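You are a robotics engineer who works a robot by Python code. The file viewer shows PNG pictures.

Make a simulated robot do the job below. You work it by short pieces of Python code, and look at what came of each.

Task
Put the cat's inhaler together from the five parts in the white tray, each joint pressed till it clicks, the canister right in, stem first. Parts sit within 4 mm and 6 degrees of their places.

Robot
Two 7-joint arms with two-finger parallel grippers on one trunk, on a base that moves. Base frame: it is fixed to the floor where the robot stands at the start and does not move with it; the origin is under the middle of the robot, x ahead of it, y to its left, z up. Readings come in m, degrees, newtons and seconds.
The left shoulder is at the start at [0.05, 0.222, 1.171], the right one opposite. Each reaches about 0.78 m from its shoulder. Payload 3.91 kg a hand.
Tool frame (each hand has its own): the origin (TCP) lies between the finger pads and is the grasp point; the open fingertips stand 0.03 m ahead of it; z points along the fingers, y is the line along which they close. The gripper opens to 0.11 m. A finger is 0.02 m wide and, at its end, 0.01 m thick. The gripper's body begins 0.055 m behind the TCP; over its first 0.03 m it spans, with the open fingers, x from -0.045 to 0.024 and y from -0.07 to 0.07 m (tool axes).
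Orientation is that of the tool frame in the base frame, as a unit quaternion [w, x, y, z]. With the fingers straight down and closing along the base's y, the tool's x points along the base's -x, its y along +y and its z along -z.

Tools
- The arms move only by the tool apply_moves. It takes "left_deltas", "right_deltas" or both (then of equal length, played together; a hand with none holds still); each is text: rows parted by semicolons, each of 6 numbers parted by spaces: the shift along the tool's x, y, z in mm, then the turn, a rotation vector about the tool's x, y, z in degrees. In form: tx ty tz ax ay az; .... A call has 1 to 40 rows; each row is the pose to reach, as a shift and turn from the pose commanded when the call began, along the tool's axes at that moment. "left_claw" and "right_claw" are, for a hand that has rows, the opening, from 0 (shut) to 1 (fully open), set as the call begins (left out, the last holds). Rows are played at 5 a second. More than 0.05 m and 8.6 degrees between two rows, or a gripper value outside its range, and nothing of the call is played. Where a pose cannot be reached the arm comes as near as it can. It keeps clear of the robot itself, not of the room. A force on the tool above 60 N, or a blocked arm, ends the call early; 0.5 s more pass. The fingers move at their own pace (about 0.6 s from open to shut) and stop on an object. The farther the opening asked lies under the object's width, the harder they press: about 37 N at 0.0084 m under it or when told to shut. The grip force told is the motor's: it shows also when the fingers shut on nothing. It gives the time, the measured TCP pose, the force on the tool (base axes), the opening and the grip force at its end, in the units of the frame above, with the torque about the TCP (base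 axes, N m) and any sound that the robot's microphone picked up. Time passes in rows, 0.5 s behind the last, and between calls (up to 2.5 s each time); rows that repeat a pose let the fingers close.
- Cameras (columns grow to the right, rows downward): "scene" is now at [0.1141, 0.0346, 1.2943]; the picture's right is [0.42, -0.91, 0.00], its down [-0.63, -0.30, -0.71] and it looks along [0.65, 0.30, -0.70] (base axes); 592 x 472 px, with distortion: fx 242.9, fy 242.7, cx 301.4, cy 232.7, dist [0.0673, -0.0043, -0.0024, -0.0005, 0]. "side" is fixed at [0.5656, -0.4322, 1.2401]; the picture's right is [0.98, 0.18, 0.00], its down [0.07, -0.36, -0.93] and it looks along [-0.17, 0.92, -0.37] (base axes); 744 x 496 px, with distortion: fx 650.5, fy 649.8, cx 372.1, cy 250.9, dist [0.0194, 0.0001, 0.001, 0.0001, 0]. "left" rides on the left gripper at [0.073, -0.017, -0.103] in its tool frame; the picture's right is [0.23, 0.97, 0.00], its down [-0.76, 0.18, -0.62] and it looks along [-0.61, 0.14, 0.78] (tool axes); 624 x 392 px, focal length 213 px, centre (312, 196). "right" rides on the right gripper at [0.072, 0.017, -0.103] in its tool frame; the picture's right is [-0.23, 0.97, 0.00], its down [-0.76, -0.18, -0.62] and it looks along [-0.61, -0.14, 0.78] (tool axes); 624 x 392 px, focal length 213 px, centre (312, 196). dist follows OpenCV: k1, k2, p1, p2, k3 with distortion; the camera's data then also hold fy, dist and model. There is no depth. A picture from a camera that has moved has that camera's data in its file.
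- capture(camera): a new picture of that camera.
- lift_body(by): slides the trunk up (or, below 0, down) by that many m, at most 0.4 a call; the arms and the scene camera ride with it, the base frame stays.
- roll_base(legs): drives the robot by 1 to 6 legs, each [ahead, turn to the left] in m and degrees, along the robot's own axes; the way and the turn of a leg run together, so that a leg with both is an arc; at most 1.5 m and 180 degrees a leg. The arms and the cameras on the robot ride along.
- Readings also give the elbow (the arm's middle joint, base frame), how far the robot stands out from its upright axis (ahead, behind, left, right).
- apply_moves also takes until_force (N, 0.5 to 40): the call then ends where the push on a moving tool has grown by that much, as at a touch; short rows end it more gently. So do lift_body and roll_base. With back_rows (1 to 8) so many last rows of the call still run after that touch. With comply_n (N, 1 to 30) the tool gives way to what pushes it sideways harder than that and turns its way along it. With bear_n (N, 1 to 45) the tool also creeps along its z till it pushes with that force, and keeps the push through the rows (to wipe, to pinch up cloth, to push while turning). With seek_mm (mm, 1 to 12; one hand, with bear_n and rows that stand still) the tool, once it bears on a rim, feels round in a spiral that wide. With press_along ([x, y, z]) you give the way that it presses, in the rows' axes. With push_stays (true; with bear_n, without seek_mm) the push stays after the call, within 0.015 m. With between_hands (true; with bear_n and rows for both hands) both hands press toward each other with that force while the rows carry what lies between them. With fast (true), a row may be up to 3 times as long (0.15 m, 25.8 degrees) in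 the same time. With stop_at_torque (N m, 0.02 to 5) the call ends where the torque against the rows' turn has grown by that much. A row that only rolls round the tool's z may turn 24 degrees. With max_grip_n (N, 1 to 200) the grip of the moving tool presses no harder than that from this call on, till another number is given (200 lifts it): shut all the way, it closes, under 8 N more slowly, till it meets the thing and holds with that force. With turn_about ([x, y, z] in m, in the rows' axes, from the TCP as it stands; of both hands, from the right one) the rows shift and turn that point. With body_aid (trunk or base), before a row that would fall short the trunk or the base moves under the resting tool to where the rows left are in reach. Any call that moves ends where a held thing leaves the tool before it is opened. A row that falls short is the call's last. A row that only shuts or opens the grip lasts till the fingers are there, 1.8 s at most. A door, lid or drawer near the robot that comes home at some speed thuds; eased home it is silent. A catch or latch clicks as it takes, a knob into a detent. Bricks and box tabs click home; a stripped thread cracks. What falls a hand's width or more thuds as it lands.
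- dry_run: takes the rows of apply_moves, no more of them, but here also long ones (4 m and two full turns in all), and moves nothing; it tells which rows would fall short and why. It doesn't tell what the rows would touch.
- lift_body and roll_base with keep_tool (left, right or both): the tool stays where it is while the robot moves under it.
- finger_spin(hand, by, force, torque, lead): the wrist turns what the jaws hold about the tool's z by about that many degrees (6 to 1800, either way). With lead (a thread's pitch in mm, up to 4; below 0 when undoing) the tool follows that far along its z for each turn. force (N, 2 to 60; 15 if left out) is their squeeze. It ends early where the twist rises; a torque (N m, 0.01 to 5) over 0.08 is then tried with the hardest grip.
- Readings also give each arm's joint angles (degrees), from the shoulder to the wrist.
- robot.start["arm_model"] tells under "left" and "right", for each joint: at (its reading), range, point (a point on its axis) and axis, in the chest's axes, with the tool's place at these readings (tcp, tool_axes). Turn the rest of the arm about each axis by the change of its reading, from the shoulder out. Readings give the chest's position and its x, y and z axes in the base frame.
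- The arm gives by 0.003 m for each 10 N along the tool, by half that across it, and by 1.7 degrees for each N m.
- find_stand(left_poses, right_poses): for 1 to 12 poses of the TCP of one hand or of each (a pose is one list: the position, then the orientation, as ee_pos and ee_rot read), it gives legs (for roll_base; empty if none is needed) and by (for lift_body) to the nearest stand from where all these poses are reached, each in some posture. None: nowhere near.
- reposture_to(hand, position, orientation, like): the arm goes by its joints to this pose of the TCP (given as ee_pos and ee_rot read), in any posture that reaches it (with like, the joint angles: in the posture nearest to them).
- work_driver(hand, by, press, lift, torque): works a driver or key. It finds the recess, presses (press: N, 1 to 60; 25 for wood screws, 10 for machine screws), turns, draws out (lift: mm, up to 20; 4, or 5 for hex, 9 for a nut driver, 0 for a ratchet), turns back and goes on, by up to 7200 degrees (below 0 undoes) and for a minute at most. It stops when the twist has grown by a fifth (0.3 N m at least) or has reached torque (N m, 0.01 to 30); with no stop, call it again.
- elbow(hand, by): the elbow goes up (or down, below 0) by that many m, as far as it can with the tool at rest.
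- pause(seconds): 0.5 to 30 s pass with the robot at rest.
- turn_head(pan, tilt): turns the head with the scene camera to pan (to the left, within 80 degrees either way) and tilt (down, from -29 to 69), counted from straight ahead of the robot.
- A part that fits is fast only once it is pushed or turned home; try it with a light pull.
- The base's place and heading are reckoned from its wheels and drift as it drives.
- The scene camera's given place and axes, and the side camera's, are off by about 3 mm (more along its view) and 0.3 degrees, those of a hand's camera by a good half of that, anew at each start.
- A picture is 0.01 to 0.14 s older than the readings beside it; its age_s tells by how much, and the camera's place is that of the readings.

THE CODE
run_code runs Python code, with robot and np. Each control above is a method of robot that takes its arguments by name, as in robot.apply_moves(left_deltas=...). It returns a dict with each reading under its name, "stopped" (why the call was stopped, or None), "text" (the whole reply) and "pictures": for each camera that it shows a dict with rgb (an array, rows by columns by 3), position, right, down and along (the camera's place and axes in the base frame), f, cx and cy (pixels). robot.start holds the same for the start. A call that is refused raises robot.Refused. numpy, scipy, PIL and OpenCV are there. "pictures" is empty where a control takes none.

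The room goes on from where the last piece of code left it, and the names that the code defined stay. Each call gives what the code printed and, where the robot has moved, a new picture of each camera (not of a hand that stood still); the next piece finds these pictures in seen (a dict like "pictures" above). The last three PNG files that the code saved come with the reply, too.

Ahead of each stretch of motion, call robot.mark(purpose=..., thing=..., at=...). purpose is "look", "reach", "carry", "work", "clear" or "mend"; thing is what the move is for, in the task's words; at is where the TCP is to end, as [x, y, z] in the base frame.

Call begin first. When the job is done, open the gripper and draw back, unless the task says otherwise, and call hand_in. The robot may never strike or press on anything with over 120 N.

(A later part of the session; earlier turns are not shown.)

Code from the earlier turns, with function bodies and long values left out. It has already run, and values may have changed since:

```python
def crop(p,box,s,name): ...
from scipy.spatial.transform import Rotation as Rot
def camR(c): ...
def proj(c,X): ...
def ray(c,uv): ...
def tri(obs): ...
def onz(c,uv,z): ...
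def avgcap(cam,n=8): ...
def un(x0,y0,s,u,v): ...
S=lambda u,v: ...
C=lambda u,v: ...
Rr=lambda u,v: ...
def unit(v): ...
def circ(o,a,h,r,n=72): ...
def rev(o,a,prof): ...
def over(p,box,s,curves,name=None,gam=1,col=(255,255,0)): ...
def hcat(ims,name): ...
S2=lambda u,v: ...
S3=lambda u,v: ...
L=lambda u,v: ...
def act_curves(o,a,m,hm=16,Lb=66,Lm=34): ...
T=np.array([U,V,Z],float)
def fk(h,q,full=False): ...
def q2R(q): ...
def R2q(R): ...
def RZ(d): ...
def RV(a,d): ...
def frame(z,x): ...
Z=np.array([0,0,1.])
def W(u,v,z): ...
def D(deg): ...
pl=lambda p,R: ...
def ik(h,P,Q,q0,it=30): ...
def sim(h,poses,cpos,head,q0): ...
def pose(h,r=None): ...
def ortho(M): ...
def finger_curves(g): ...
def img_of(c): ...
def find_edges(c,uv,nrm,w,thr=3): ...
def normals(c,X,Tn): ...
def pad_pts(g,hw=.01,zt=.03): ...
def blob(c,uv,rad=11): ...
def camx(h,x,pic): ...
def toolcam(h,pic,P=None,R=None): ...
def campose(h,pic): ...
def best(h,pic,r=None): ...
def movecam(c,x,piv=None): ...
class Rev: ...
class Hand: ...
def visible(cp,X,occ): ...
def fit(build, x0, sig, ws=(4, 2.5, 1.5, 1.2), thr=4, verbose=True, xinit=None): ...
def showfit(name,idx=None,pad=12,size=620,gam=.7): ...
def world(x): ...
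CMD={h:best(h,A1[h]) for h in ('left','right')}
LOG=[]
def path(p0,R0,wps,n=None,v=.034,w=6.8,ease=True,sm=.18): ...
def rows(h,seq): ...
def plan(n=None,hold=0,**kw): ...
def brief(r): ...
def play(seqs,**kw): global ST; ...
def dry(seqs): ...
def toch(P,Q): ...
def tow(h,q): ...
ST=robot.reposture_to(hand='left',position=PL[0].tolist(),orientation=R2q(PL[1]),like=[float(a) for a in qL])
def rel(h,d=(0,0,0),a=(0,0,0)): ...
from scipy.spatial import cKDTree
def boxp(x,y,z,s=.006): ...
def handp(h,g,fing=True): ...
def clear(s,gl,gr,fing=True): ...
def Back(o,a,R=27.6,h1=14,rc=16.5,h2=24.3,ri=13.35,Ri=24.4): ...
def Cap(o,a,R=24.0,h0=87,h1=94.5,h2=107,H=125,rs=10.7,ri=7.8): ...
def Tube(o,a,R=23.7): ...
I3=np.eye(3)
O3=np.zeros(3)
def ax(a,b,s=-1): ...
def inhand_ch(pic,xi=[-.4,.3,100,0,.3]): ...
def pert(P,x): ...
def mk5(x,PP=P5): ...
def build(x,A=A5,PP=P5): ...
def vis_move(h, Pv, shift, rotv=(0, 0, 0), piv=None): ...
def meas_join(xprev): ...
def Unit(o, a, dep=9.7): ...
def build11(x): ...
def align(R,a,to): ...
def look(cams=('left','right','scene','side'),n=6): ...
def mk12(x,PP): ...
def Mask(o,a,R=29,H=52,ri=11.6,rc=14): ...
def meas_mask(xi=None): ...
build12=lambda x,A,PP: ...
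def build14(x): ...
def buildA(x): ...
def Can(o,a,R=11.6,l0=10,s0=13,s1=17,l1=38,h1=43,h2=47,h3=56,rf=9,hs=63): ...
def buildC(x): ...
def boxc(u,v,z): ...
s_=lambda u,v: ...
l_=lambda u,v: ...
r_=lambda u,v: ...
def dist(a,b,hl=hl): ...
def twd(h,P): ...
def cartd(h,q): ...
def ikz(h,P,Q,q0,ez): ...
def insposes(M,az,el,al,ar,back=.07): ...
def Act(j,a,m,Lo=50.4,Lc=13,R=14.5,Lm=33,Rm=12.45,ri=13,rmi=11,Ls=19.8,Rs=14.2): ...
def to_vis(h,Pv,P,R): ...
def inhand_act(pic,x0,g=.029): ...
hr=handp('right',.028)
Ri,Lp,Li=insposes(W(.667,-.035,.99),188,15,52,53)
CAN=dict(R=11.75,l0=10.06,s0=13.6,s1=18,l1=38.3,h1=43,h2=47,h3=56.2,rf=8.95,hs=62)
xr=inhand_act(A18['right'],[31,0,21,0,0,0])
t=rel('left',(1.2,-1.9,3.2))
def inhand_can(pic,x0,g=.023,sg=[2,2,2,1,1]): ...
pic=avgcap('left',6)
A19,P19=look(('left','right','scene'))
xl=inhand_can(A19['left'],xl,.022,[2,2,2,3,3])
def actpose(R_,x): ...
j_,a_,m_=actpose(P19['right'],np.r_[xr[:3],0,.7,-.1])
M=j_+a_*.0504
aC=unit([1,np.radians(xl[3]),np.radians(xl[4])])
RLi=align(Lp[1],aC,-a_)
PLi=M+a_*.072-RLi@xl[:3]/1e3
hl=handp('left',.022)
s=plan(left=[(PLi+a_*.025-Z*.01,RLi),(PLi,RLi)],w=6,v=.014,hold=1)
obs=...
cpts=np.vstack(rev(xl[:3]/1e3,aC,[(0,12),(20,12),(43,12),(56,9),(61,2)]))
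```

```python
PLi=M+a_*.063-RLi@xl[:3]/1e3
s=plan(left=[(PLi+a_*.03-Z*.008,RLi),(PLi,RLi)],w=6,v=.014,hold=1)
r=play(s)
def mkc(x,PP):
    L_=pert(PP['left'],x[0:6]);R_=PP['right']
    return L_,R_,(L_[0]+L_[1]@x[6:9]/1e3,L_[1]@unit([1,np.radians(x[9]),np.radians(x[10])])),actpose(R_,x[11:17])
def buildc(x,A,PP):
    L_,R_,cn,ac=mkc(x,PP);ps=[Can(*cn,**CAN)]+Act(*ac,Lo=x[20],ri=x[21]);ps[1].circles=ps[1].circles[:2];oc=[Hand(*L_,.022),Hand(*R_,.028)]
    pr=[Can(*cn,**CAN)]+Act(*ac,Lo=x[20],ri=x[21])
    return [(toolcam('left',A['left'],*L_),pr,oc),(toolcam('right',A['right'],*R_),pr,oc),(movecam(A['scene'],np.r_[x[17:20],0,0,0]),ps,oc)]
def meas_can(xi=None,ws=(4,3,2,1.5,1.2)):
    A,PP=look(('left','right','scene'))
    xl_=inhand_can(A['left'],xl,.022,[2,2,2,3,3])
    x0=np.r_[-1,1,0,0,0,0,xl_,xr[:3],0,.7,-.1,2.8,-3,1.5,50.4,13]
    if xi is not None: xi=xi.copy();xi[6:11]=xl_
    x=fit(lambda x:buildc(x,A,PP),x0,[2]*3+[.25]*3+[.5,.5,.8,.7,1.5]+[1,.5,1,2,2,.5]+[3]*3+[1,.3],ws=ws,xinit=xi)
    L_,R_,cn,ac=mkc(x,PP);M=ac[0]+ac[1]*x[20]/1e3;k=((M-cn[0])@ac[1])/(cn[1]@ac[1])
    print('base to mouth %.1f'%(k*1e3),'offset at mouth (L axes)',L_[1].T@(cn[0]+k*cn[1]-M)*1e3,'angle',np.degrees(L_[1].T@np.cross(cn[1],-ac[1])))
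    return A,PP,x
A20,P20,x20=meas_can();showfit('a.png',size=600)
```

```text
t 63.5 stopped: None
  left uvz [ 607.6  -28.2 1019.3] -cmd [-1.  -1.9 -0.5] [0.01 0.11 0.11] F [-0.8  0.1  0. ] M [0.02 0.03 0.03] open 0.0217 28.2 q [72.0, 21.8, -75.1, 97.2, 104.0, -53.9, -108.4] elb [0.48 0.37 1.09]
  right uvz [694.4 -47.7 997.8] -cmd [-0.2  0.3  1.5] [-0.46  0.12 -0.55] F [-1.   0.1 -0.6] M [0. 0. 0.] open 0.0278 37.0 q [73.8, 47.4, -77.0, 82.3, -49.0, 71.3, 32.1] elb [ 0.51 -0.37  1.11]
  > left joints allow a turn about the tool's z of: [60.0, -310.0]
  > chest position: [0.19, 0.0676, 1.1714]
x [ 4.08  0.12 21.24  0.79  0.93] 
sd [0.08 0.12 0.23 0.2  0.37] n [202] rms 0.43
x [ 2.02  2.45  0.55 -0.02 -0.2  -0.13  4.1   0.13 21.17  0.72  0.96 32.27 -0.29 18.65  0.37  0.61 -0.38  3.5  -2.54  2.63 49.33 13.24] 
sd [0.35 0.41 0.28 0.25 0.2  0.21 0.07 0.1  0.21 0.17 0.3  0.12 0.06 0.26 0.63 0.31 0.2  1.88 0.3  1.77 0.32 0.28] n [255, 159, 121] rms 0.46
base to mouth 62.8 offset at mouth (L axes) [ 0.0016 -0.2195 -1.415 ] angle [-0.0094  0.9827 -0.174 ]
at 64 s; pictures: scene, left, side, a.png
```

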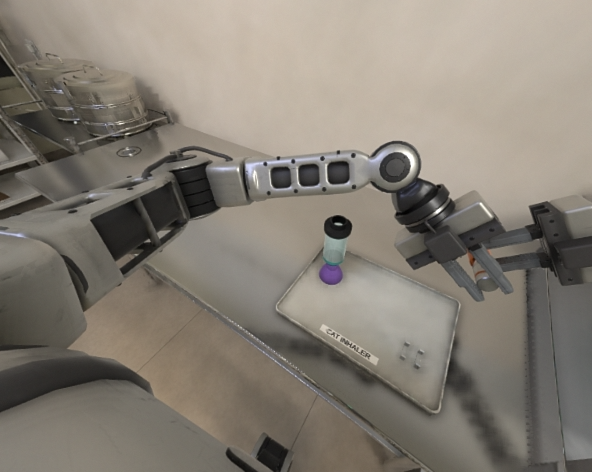

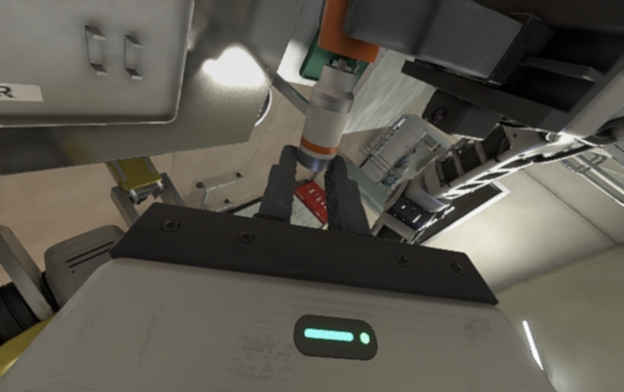

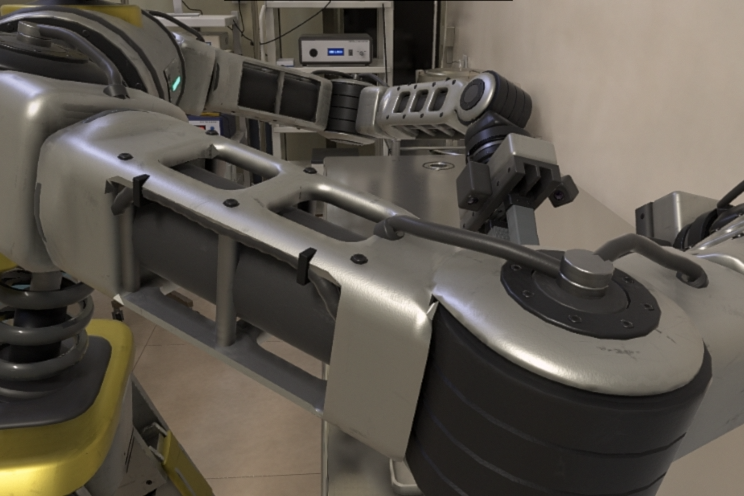

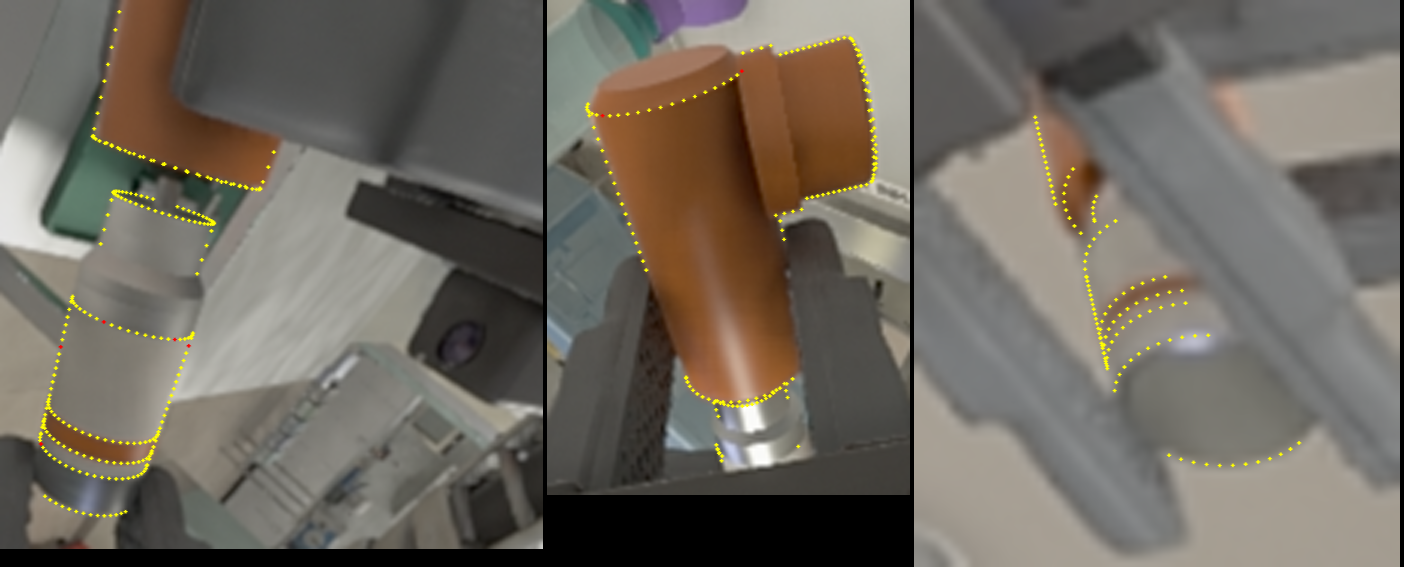

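```python
L_,R_,cn,ac=mkc(x20,P20);M=ac[0]+ac[1]*x20[20]/1e3;k=((M-cn[0])@ac[1])/(cn[1]@ac[1]);pt=cn[0]+k*cn[1]
t0=vis_move('left',L_,(M-pt)*1.15,.6*np.degrees(np.cross(cn[1],-ac[1])),pt);cax=-ac[1]
seq=[(t0[0]+cax*d/1e3,t0[1]) for d in (2,6,10,14,17,20,23,27,30)]
robot.mark(purpose="work",thing="push the canister right into the actuator, stem first, till it clicks",at=(t0[0]+cax*.055).tolist())
r=play({'left':seq},until_force=4)
A21,P21,x21=meas_can(x20);showfit('a.png',size=600)
```

```text
t 65.8 stopped: None
  left uvz [ 636.1  -25.5 1013.8] -cmd [-1.1 -0.8  2.4] [-0.    0.11  0.09] F [-2.4  1.3 -2. ] M [ 0.05  0.12 -0.01] open 0.0217 28.5 q [71.6, 19.0, -73.9, 89.7, 105.3, -56.1, -113.4] elb [0.48 0.36 1.09]
  right uvz [695.3 -49.1 997.6] -cmd [ 0.8 -1.   1.3] [-0.47  0.02 -0.6 ] F [ 3.  -0.8  1.3] M [0.01 0.03 0.01] open 0.0278 36.9 q [73.8, 47.4, -77.0, 82.2, -48.9, 71.4, 32.1] elb [ 0.51 -0.37  1.11]
  > left joints allow a turn about the tool's z of: [60.0, -320.0]
  > chest position: [0.19, 0.0676, 1.1714]
x [ 4.38  0.1  21.11  0.71  0.38] 
sd [0.39 0.17 0.44 0.43 0.9 ] n [140] rms 0.44
x [ 2.31  1.52  0.01 -0.01 -0.19 -0.13  4.24  0.2  21.23  0.45  0.63 32.3  -0.3  18.56  0.43  0.66 -0.33  3.5  -2.91  3.26 49.36 13.11] 
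sd [0.38 0.47 0.21 0.25 0.18 0.23 0.19 0.14 0.38 0.34 0.56 0.12 0.06 0.25 0.63 0.3  0.2  2.02 0.25 1.79 0.32 0.28] n [174, 173, 124] rms 0.47
base to mouth 34.3 offset at mouth (L axes) [-0.0045  0.4008 -0.1118] angle [-0.0044  0.0671  0.3559]
at 66 s; pictures: scene, left, side, a.png
```

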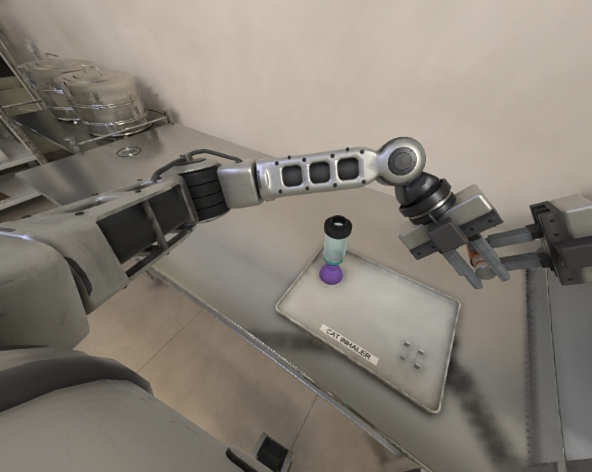

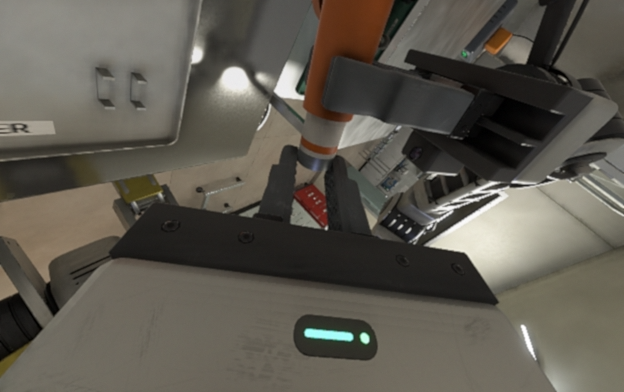

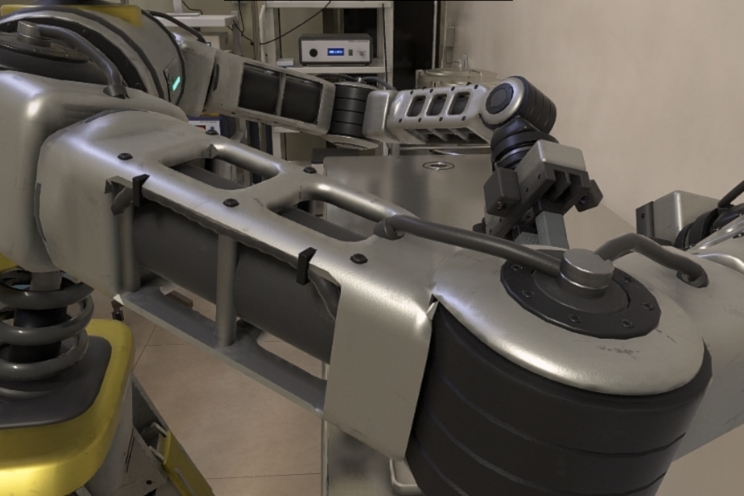

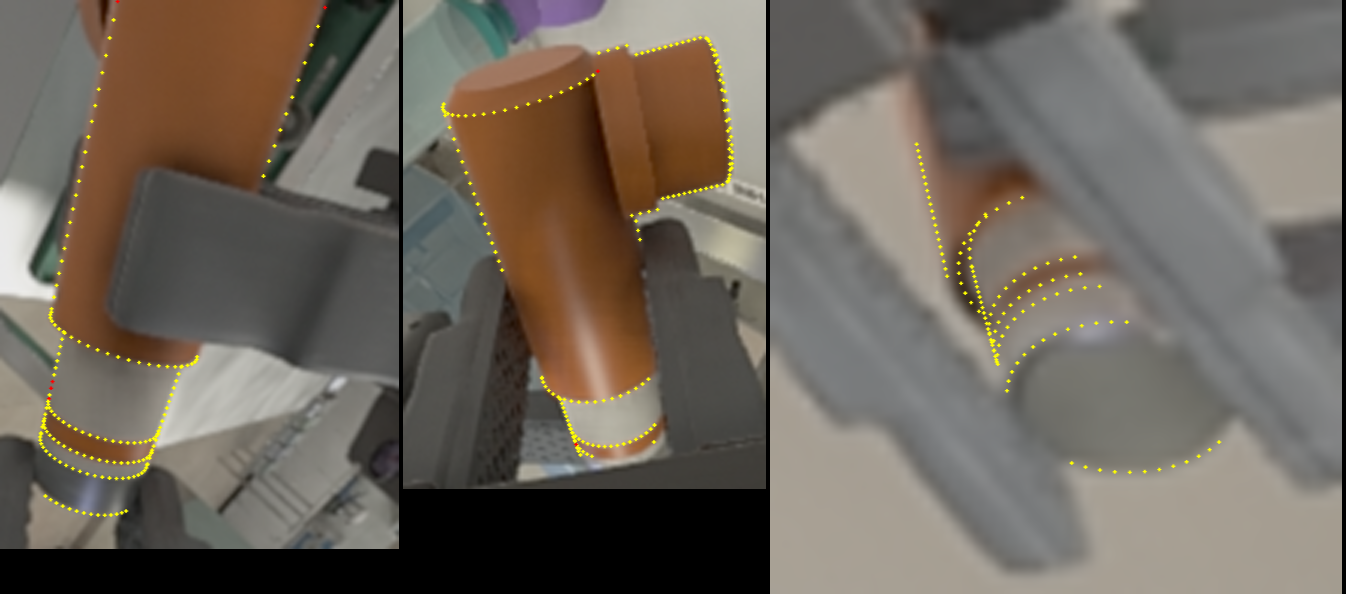

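```python
def forces():
    F=(np.array(ST['left_contact_force'])-ST['right_contact_force'])/2;lat=F-cax*(F@cax);print('axial %.1f lateral'%(F@cax),T@lat);return lat
lat=forces()
p,R=CMD['left'];p=p+lat*.0003
r=play({'left':[(p+cax*d/1e3,R) for d in (2,5,8,11,14,16,18,20)]},until_force=8);forces()
A22,P22,x22=meas_can(x21);showfit('a.png',size=600)
```

```text
axial -2.1 lateral [-0.7212  1.2951 -2.1689]
t 67.8 stopped: None
  left uvz [ 654.3  -23.5 1008. ] -cmd [-1.9 -1.5  2.3] [-0.15  0.17 -0.3 ] F [-6.9 -0.9  2.4] M [-0.06  0.07 -0.06] open 0.0217 28.2 q [71.0, 17.2, -72.8, 84.2, 106.9, -58.1, -118.0] elb [0.48 0.35 1.08]
  right uvz [698.1 -49.9 996.5] -cmd [ 3.6 -1.8  0.2] [-0.5  -0.26 -1.13] F [ 7.7  0.5 -1.6] M [-0.03 -0.05 -0.16] open 0.0278 36.8 q [73.8, 47.4, -77.1, 82.1, -49.2, 71.0, 32.2] elb [ 0.51 -0.37  1.11]
  > left joints allow a turn about the tool's z of: [50.0, -320.0]
  > chest position: [0.1901, 0.0675, 1.1714]
axial -7.6 lateral [0.008  0.1632 0.109 ]
x [ 4.74  1.34 22.09 -4.73 -2.97] 
sd [0.62 0.25 0.83 0.48 1.35] n [107] rms 0.66
x [ 2.03  2.25 -0.28 -0.02 -0.12 -0.11  5.01  1.23 21.44 -4.15 -1.67 32.24 -0.27 18.66  0.28  0.55 -0.42  4.73 -1.54  2.81 51.56 12.84] 
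sd [0.25 0.51 0.26 0.25 0.21 0.23 0.21 0.22 0.43 0.57 0.83 0.12 0.06 0.25 0.65 0.29 0.18 2.11 0.29 1.83 0.26 0.25] n [122, 147, 87] rms 0.54
base to mouth 13.8 offset at mouth (L axes) [ 0.0038  0.1459 -1.3554] angle [ 0.0101 -1.9317  5.1497]
at 68 s; pictures: scene, left, side, a.png
```

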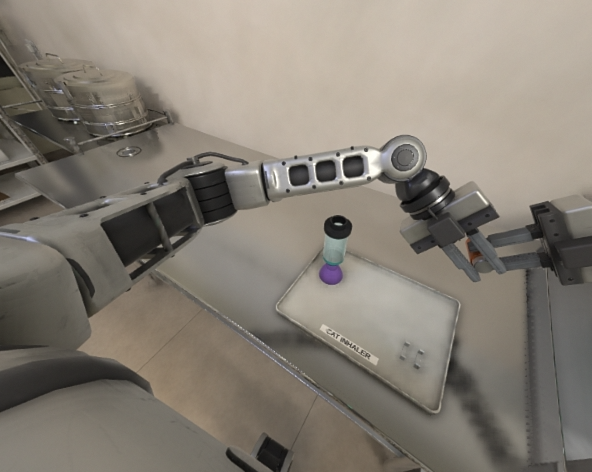

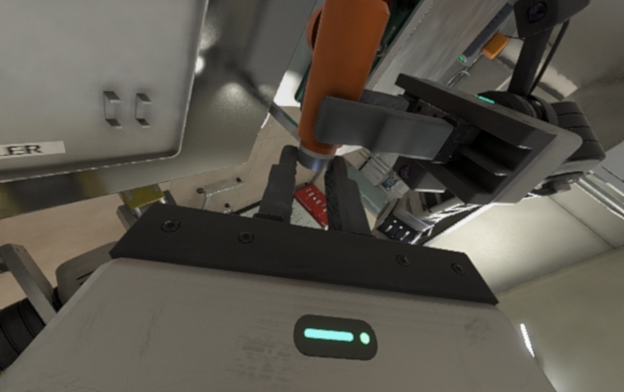

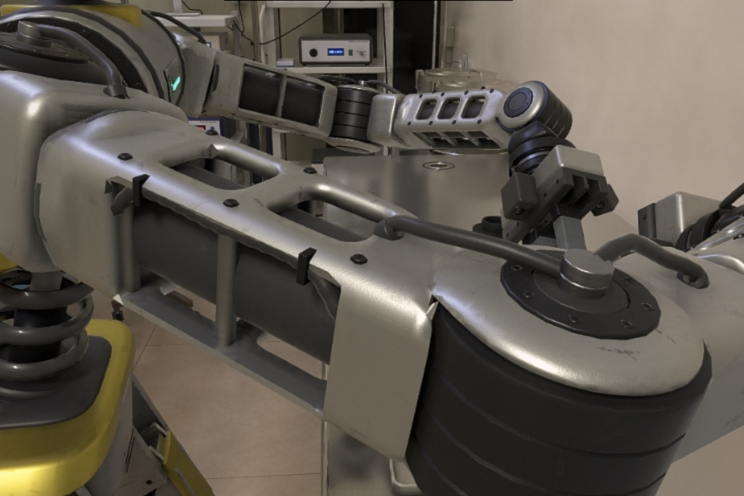

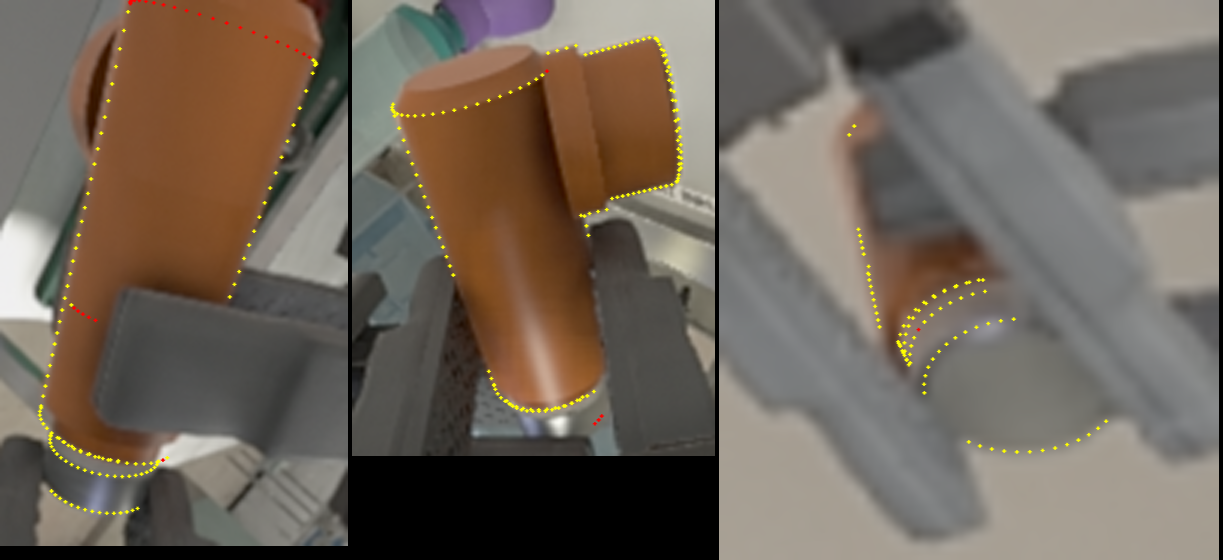

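```python
pl22,pr22=pose('left')[0],pose('right')[0]
p,R=CMD['left']
r=play({'left':[(p+cax*d/1e3,R) for d in np.arange(1.5,9.1,1.5)]},until_force=18);forces()
print('advance',((pose('left')[0]-pl22)-(pose('right')[0]-pr22))@cax*1e3)
A23,P23=look(('left','right','scene'))
hcat([over(A['left'],(277,110,357,185),8,[],gam=.7) for A in (A22,A23)],'a.png')
hcat([over(A['right'],(255,70,370,220),5,[],gam=.7) for A in (A22,A23)],'b.png')
```

```text
t 69.4 stopped: None
  left uvz [ 658.3  -24.7 1006.8] -cmd [-6.6 -3.8  3.3] [-0.32  0.42 -1.33] F [-18.   -1.8   5.6] M [-0.11  0.17 -0.26] open 0.0217 28.3 q [70.7, 16.2, -72.2, 82.1, 107.9, -59.3, -120.1] elb [0.49 0.35 1.08]
  right uvz [701.1 -50.3 995.5] -cmd [ 6.6 -2.2 -0.8] [-0.35 -0.63 -1.46] F [17.7  1.9 -5.1] M [-0.05 -0.17 -0.27] open 0.0278 36.7 q [73.7, 47.3, -76.9, 81.6, -49.3, 70.7, 31.7] elb [ 0.51 -0.37  1.11]
  > left joints allow a turn about the tool's z of: [50.0, -320.0]
  > chest position: [0.1901, 0.0676, 1.1714]
axial -18.7 lateral [0.1352 0.3705 0.6995]
advance 0.8333513252306713
at 69 s; pictures: scene, right, left, side, a.png, b.png
```

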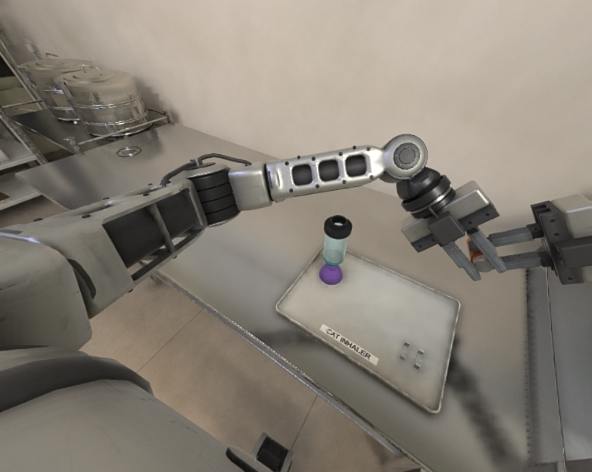

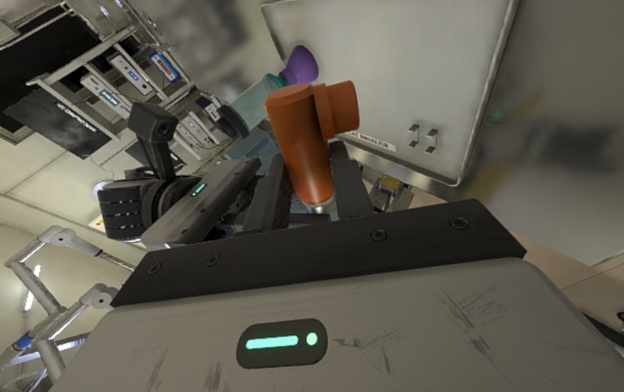

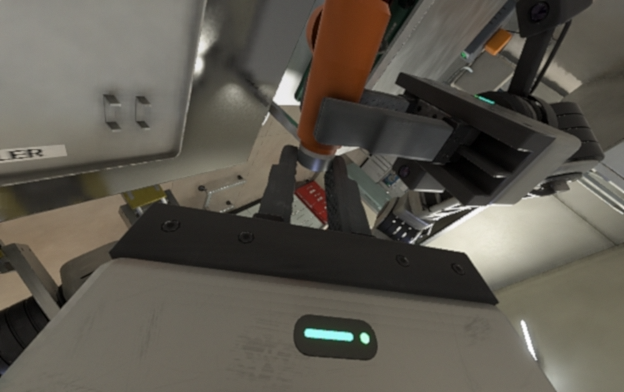

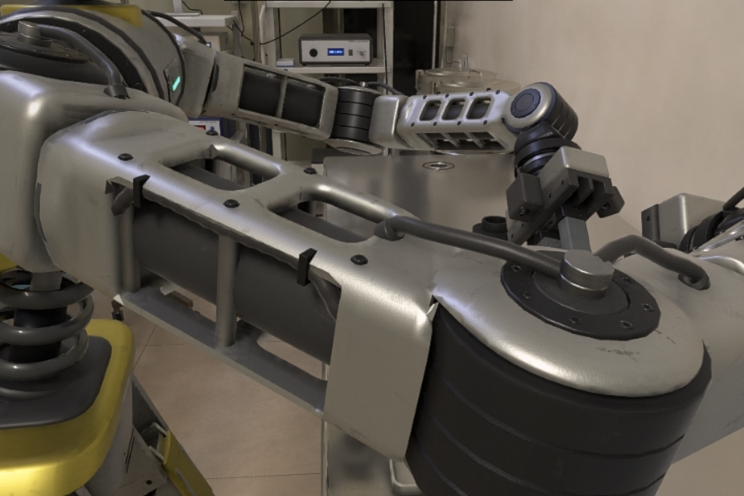

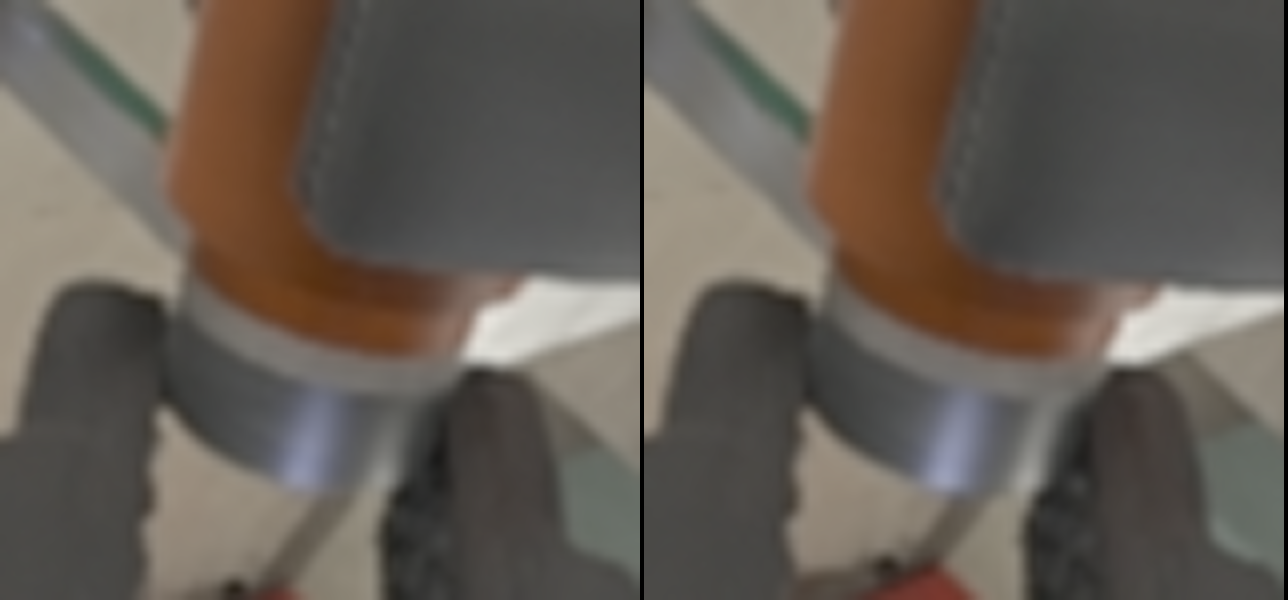

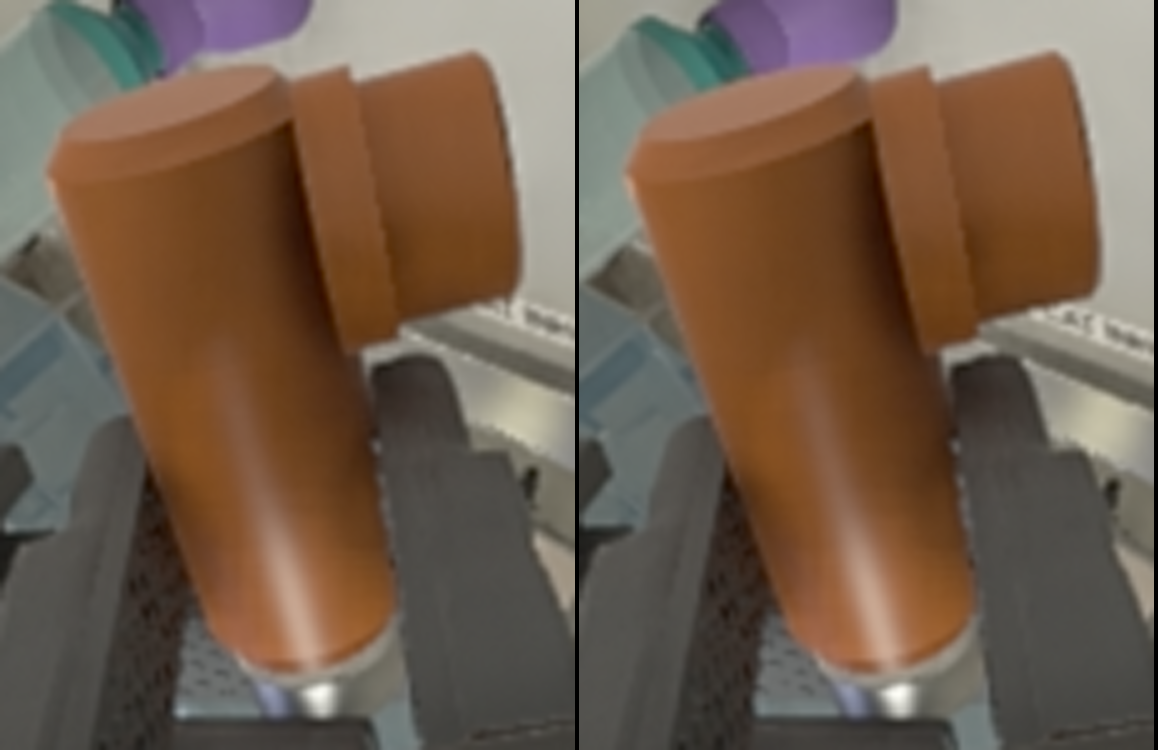

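```python
def meas_can2(A,PP,xi):
    x0=np.r_[2,2,0,0,0,0,x20[6:11],x20[11:17],3.5,-2.7,2.8,49.35,13]
    def b(x):
        o=buildc(x,A,PP)
        for c,ps,oc in o: ps[0].circles=ps[0].circles[:3];ps[0].sil=[(1,10)]
        return o
    x=fit(b,x0,[2]*3+[.25]*3+[.7,.4,.6,1,1.5]+[.5,.3,.5,1,1,.4]+[2]*3+[.2,.2],ws=(3,2,1.5,1.2),xinit=xi)
    L_,R_,cn,ac=mkc(x,PP);M=ac[0]+ac[1]*x[20]/1e3;k=((M-cn[0])@ac[1])/(cn[1]@ac[1])
    print('base to mouth %.1f'%(k*1e3),'offset at mouth (L axes)',L_[1].T@(cn[0]+k*cn[1]-M)*1e3,'angle',np.degrees(L_[1].T@np.cross(cn[1],-ac[1])))
    return x
x22=meas_can2(A22,P22,x21);x23=meas_can2(A23,P23,x21);showfit('a.png',size=600)
for x,PP,lg in ((x21,P21,LOG[-3][1]),(x22,P22,LOG[-2][1]),(x23,P23,LOG[-1][1])):
    L_,R_,cn,ac=mkc(x,PP);tip=cn[0]+cn[1]*.06
    for h,Ph,sg in (('left',L_,1),('right',R_,-1)):
        F=np.array(lg[h+'_contact_force']);Mo=np.array(lg[h+'_moment'])-np.cross(tip-Ph[0],F)
        print(h,'on canister, L axes: F',sg*L_[1].T@F,'M about stem tip',sg*L_[1].T@Mo)
print([l for l in LOG[-2][1]['text'].split('\n') if 'heard' in l or 'sound' in l],LOG[-1][1].keys())
```

```text
x [ 2.66  0.07 -1.05 -0.06 -0.02 -0.22  4.23  0.04 20.88  1.6   0.94 32.22 -0.28 18.53  0.68  0.36 -0.4   3.71 -3.12  2.37 49.41 13.01] 
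sd [0.26 0.42 0.24 0.25 0.19 0.23 0.21 0.18 0.36 0.58 0.7  0.11 0.06 0.22 0.56 0.27 0.17 1.45 0.24 1.26 0.16 0.19] n [129, 173, 74] rms 0.54
base to mouth 16.2 offset at mouth (L axes) [-0.0147  0.9251  0.9244] angle [-0.0114  0.8621 -0.7665]
x [ 2.88  0.7   0.53 -0.06  0.05 -0.18  4.23  0.09 20.66  1.25  0.44 32.25 -0.29 18.48  0.54  0.4  -0.42  3.94 -2.46  2.87 49.39 12.95] 
sd [0.24 0.42 0.22 0.25 0.19 0.23 0.2  0.18 0.36 0.58 0.69 0.1  0.06 0.21 0.54 0.27 0.16 1.48 0.24 1.27 0.17 0.19] n [124, 177, 73] rms 0.52
base to mouth 16.9 offset at mouth (L axes) [-0.0202  1.097   0.2263] angle [-0.0294  1.3472 -0.0094]
left on canister, L axes: F [-1.6624 -2.994   0.2291] M about stem tip [ 0.002  -0.0127  0.0976]
right on canister, L axes: F [-2.452  -2.2792  0.3042] M about stem tip [ 0.0083 -0.0022  0.0933]
left on canister, L axes: F [-7.3821  0.4381 -0.2881] M about stem tip [-0.0198  0.0434 -0.0549]
right on canister, L axes: F [-7.8255 -0.6026 -0.0874] M about stem tip [-0.0013  0.0731  0.0034]
left on canister, L axes: F [-18.8968   0.3572  -0.5956] M about stem tip [-0.0113  0.0308 -0.0274]
right on canister, L axes: F [-18.5279   0.1475  -0.1833] M about stem tip [-0.0047  0.041  -0.0014]
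[] dict_keys(['stopped', 'text', 'time_s', 'left_ee_pos', 'left_ee_rot', 'left_contact_force', 'left_moment', 'left_opening', 'left_finger_force', 'left_joint angles', 'left_elbow', 'right_ee_pos', 'right_ee_rot', 'right_contact_force', 'right_moment', 'right_opening', 'right_finger_force', 'right_joint angles', 'right_elbow', "left joints allow a turn about the tool's z of", 'trunk travel left (down, up)', 'robot x, y, heading', 'stands out', 'chest position', 'chest axes', 'head pan, tilt'])
at 69 s; pictures: a.png
```

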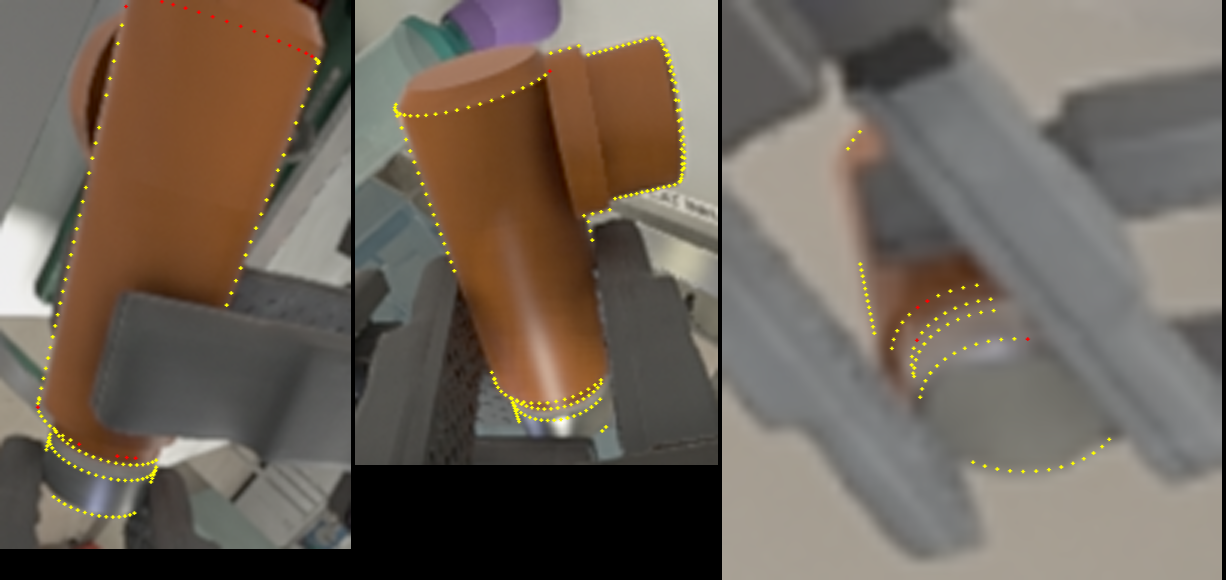

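```python
L_,R_,cn,ac=mkc(x23,P23)
t0=vis_move('left',L_,np.zeros(3),.7*np.degrees(np.cross(cn[1],-ac[1])),cn[0]+cn[1]*.03)
r=play({'left':[(t0[0]+cax*d/1e3,t0[1]) for d in np.arange(1.5,6.1,1.5)]},until_force=12);forces()
print('advance',((pose('left')[0]-pl22)-(pose('right')[0]-pr22))@cax*1e3)
A24,P24=look(('left','right','scene'))
hcat([over(A['left'],(277,110,357,185),8,[],gam=.7) for A in (A23,A24)],'a.png')
```

```text
t 70.6 stopped: None
  left uvz [ 660.7  -25.  1005.3] -cmd [-9.6 -4.3  3.5] [-0.41  0.91 -1.66] F [-21.5  -1.2   5.8] M [-0.09  0.24 -0.38] open 0.0217 28.5 q [70.7, 15.7, -72.3, 81.3, 107.5, -59.3, -120.1] elb [0.49 0.34 1.08]
  right uvz [702.2 -50.9 995.2] -cmd [ 7.6 -2.9 -1.1] [-0.35 -1.06 -1.69] F [22.3  1.4 -7. ] M [-0.07 -0.25 -0.29] open 0.0278 37.4 q [73.7, 47.3, -76.9, 81.4, -49.5, 70.6, 31.5] elb [ 0.51 -0.37  1.11]
  > left joints allow a turn about the tool's z of: [50.0, -320.0]
  > chest position: [0.1901, 0.0676, 1.1714]
axial -22.8 lateral [0.0114 1.4246 0.7245]
advance 2.460494017499591
at 71 s; pictures: scene, left, side, a.png
```

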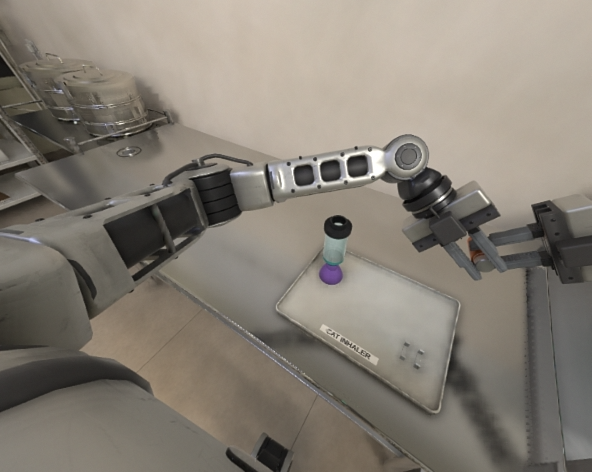

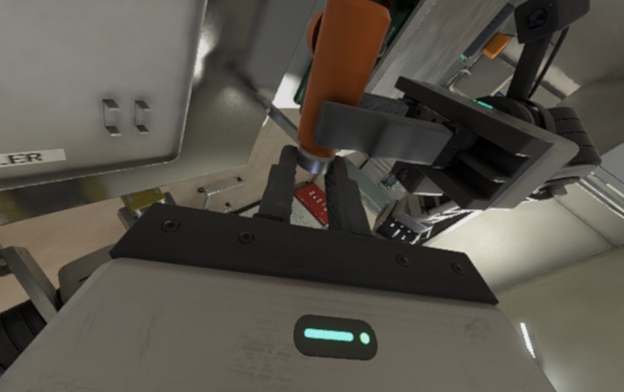

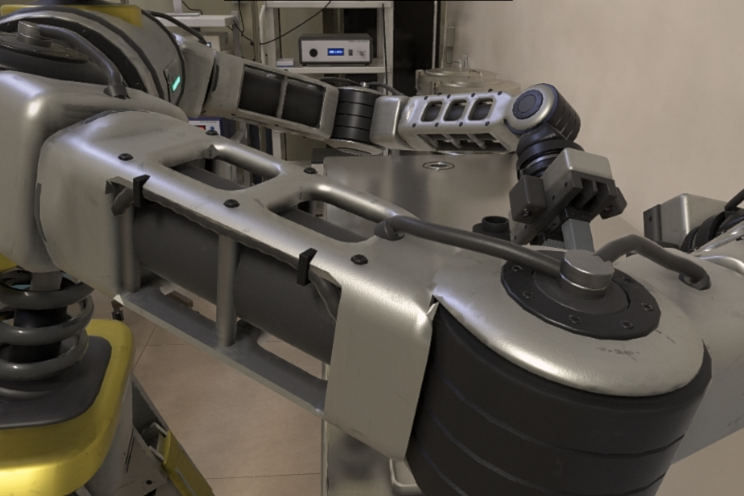

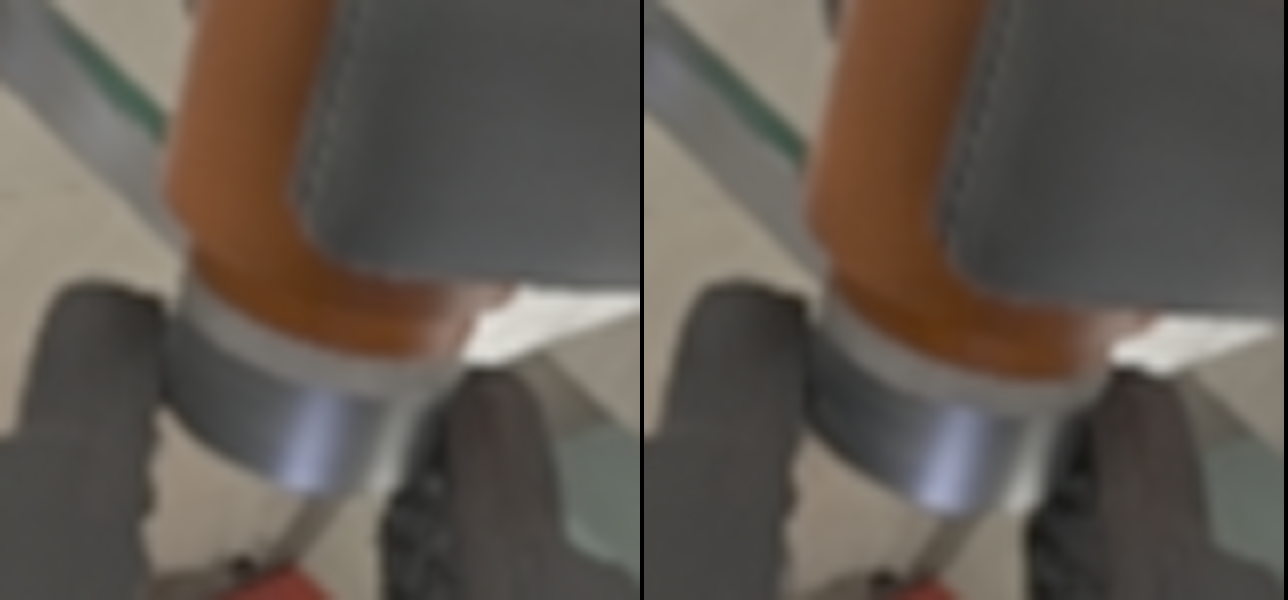

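```python
def rel_meas(A,PP,xi,show=None):
    L_,R_,cn,ac=mkc(xi,PP);c=toolcam('left',A['left']);Lr=L_[1].T
    M=Lr@(ac[0]+ac[1]*.0494-L_[0]);a=-Lr@ac[1];Rh=(Lr@(R_[0]-L_[0]),Lr@R_[1])
    def b(x):
        can=Can(x[:3]/1e3,[1,np.radians(x[3]),np.radians(x[4])],**CAN);can.circles=can.circles[:3];can.sil=[(1,10)]
        act=Rev(x[5:8]/1e3,[1,np.radians(x[8]),np.radians(x[9])],[(0,14.5),(62,14.5)],[(0,12.5),(62,12.5)],[(0,14.5)],[(0,50)])
        return [(c,[can,act],[Hand(O3,I3,.022),Hand(*Rh,.028)])]
    x=fit(b,np.r_[xi[6:11],M*1e3,np.degrees(a[1:])],[2,.5,.5,.3,.5,2,1,1,1,1],ws=(3,2,1.5,1.2),thr=2.5)
    print('protrusion %.2f'%(x[5]-x[0]));
    if show: showfit(show,size=900)
    return x
x24=x23.copy();x24[6]-=1.9
for A,PP,xi in ((A22,P22,x22),(A23,P23,x23),(A24,P24,x24)):
    xi=xi.copy();xi[7:11]=x20[7:11];rel_meas(A,PP,xi,'a.png')
```

```text
x [ 4.18  0.25 21.25  0.78  0.84 20.45 -0.06 19.38  0.02 -0.72] 
sd [0.3  0.15 0.46 0.29 0.48 0.25 0.14 0.64 0.2  0.72] n [154] rms 0.48
protrusion 16.27
x [ 3.95  0.29 21.25  0.78  0.8  20.47 -0.29 19.36  0.36 -1.84] 
sd [0.3  0.15 0.46 0.29 0.48 0.25 0.14 0.64 0.19 0.72] n [151] rms 0.50
protrusion 16.52
x [ 2.21  0.34 21.29  0.73  0.76 21.77 -0.23 19.35  1.02 -2.11] 
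sd [0.3  0.15 0.46 0.29 0.48 0.31 0.13 0.65 0.19 0.73] n [153] rms 0.51
protrusion 19.57
at 71 s; pictures: a.png
```

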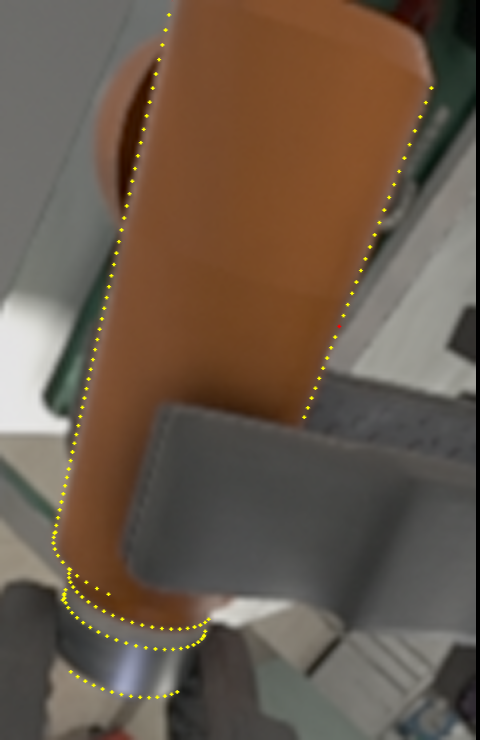

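```python
L_,R_,cn,ac=mkc(x23,P23);Lr=L_[1].T
Rh=(Lr@(R_[0]-L_[0]),Lr@R_[1]);j=Lr@(ac[0]-L_[0]);a=Lr@ac[1]
def track(X,Tn,A,x0):
    c=toolcam('left',A['left']);x=x0
    for w in (4,2.5,1.5):
        uv,n=normals(c,X+[x/1e3,0,0],Tn);e,ok,b=find_edges(c,uv,n,w,2)
        g=((proj(c,X+[x/1e3+1e-3,0,0])-uv)*n).sum(1);x+=np.median((((e-uv)*n).sum(1)/g)[ok])
    return x
zz=np.linspace(.008,.026,15);Xf=np.c_[np.full(15,.0096),np.full(15,-.0235),zz]@Rh[1].T+Rh[0];Tf=np.tile(Rh[1][:,2],(15,1))
t=np.radians(np.linspace(-60,20,20));Xc=np.c_[np.full(20,4.1+13.6),.25+11.75*np.sin(t),21.25-11.75*np.cos(t)]/1e3;Tc=np.c_[np.zeros(20),np.cos(t),np.sin(t)]
print(proj(toolcam('left',A23['left']),Xf[[0,-1]]))
for A,x0 in ((A22,.3),(A23,0),(A24,-2)):
    f_,c_,c2=track(Xf,Tf,A,x0),track(Xc,Tc,A,x0),track(Xc-[.0035,0,0],Tc,A,x0);print('finger %.2f can %.2f %.2f diff %.2f'%(f_,c_,c2,f_-(c_+c2)/2))
    inhand_act(A['right'],xr)
hcat([over(A['left'],(285,0,400,180),4,[],gam=.7) for A in (A22,A23,A24)],'a.png')
```

```text
[[367.2072 114.7353]
 [333.2565 108.6186]]
finger 0.06 can 0.18 0.45 diff -0.26
x [32.34 -0.22 18.3   0.56  0.71 -0.38] 
sd [0.14 0.06 0.28 0.67 0.4  0.19] n [132] rms 0.50
finger -0.63 can -0.08 0.20 diff -0.69
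x [32.22 -0.21 18.18  0.91  0.15 -0.59] 
sd [0.13 0.06 0.27 0.63 0.37 0.19] n [132] rms 0.48
numpy/_core/fromnumeric.py:3860: RuntimeWarning: Mean of empty slice.
  return _methods._mean(a, axis=axis, dtype=dtype,
numpy/_core/_methods.py:144: RuntimeWarning: invalid value encountered in scalar divide
  ret = ret.dtype.type(ret / rcount)
finger nan can -1.77 -1.50 diff nan
x [32.53 -0.23 18.7  -0.53  1.72  0.02] 
sd [0.13 0.06 0.28 0.6  0.31 0.17] n [132] rms 0.44
at 71 s; pictures: a.png
```

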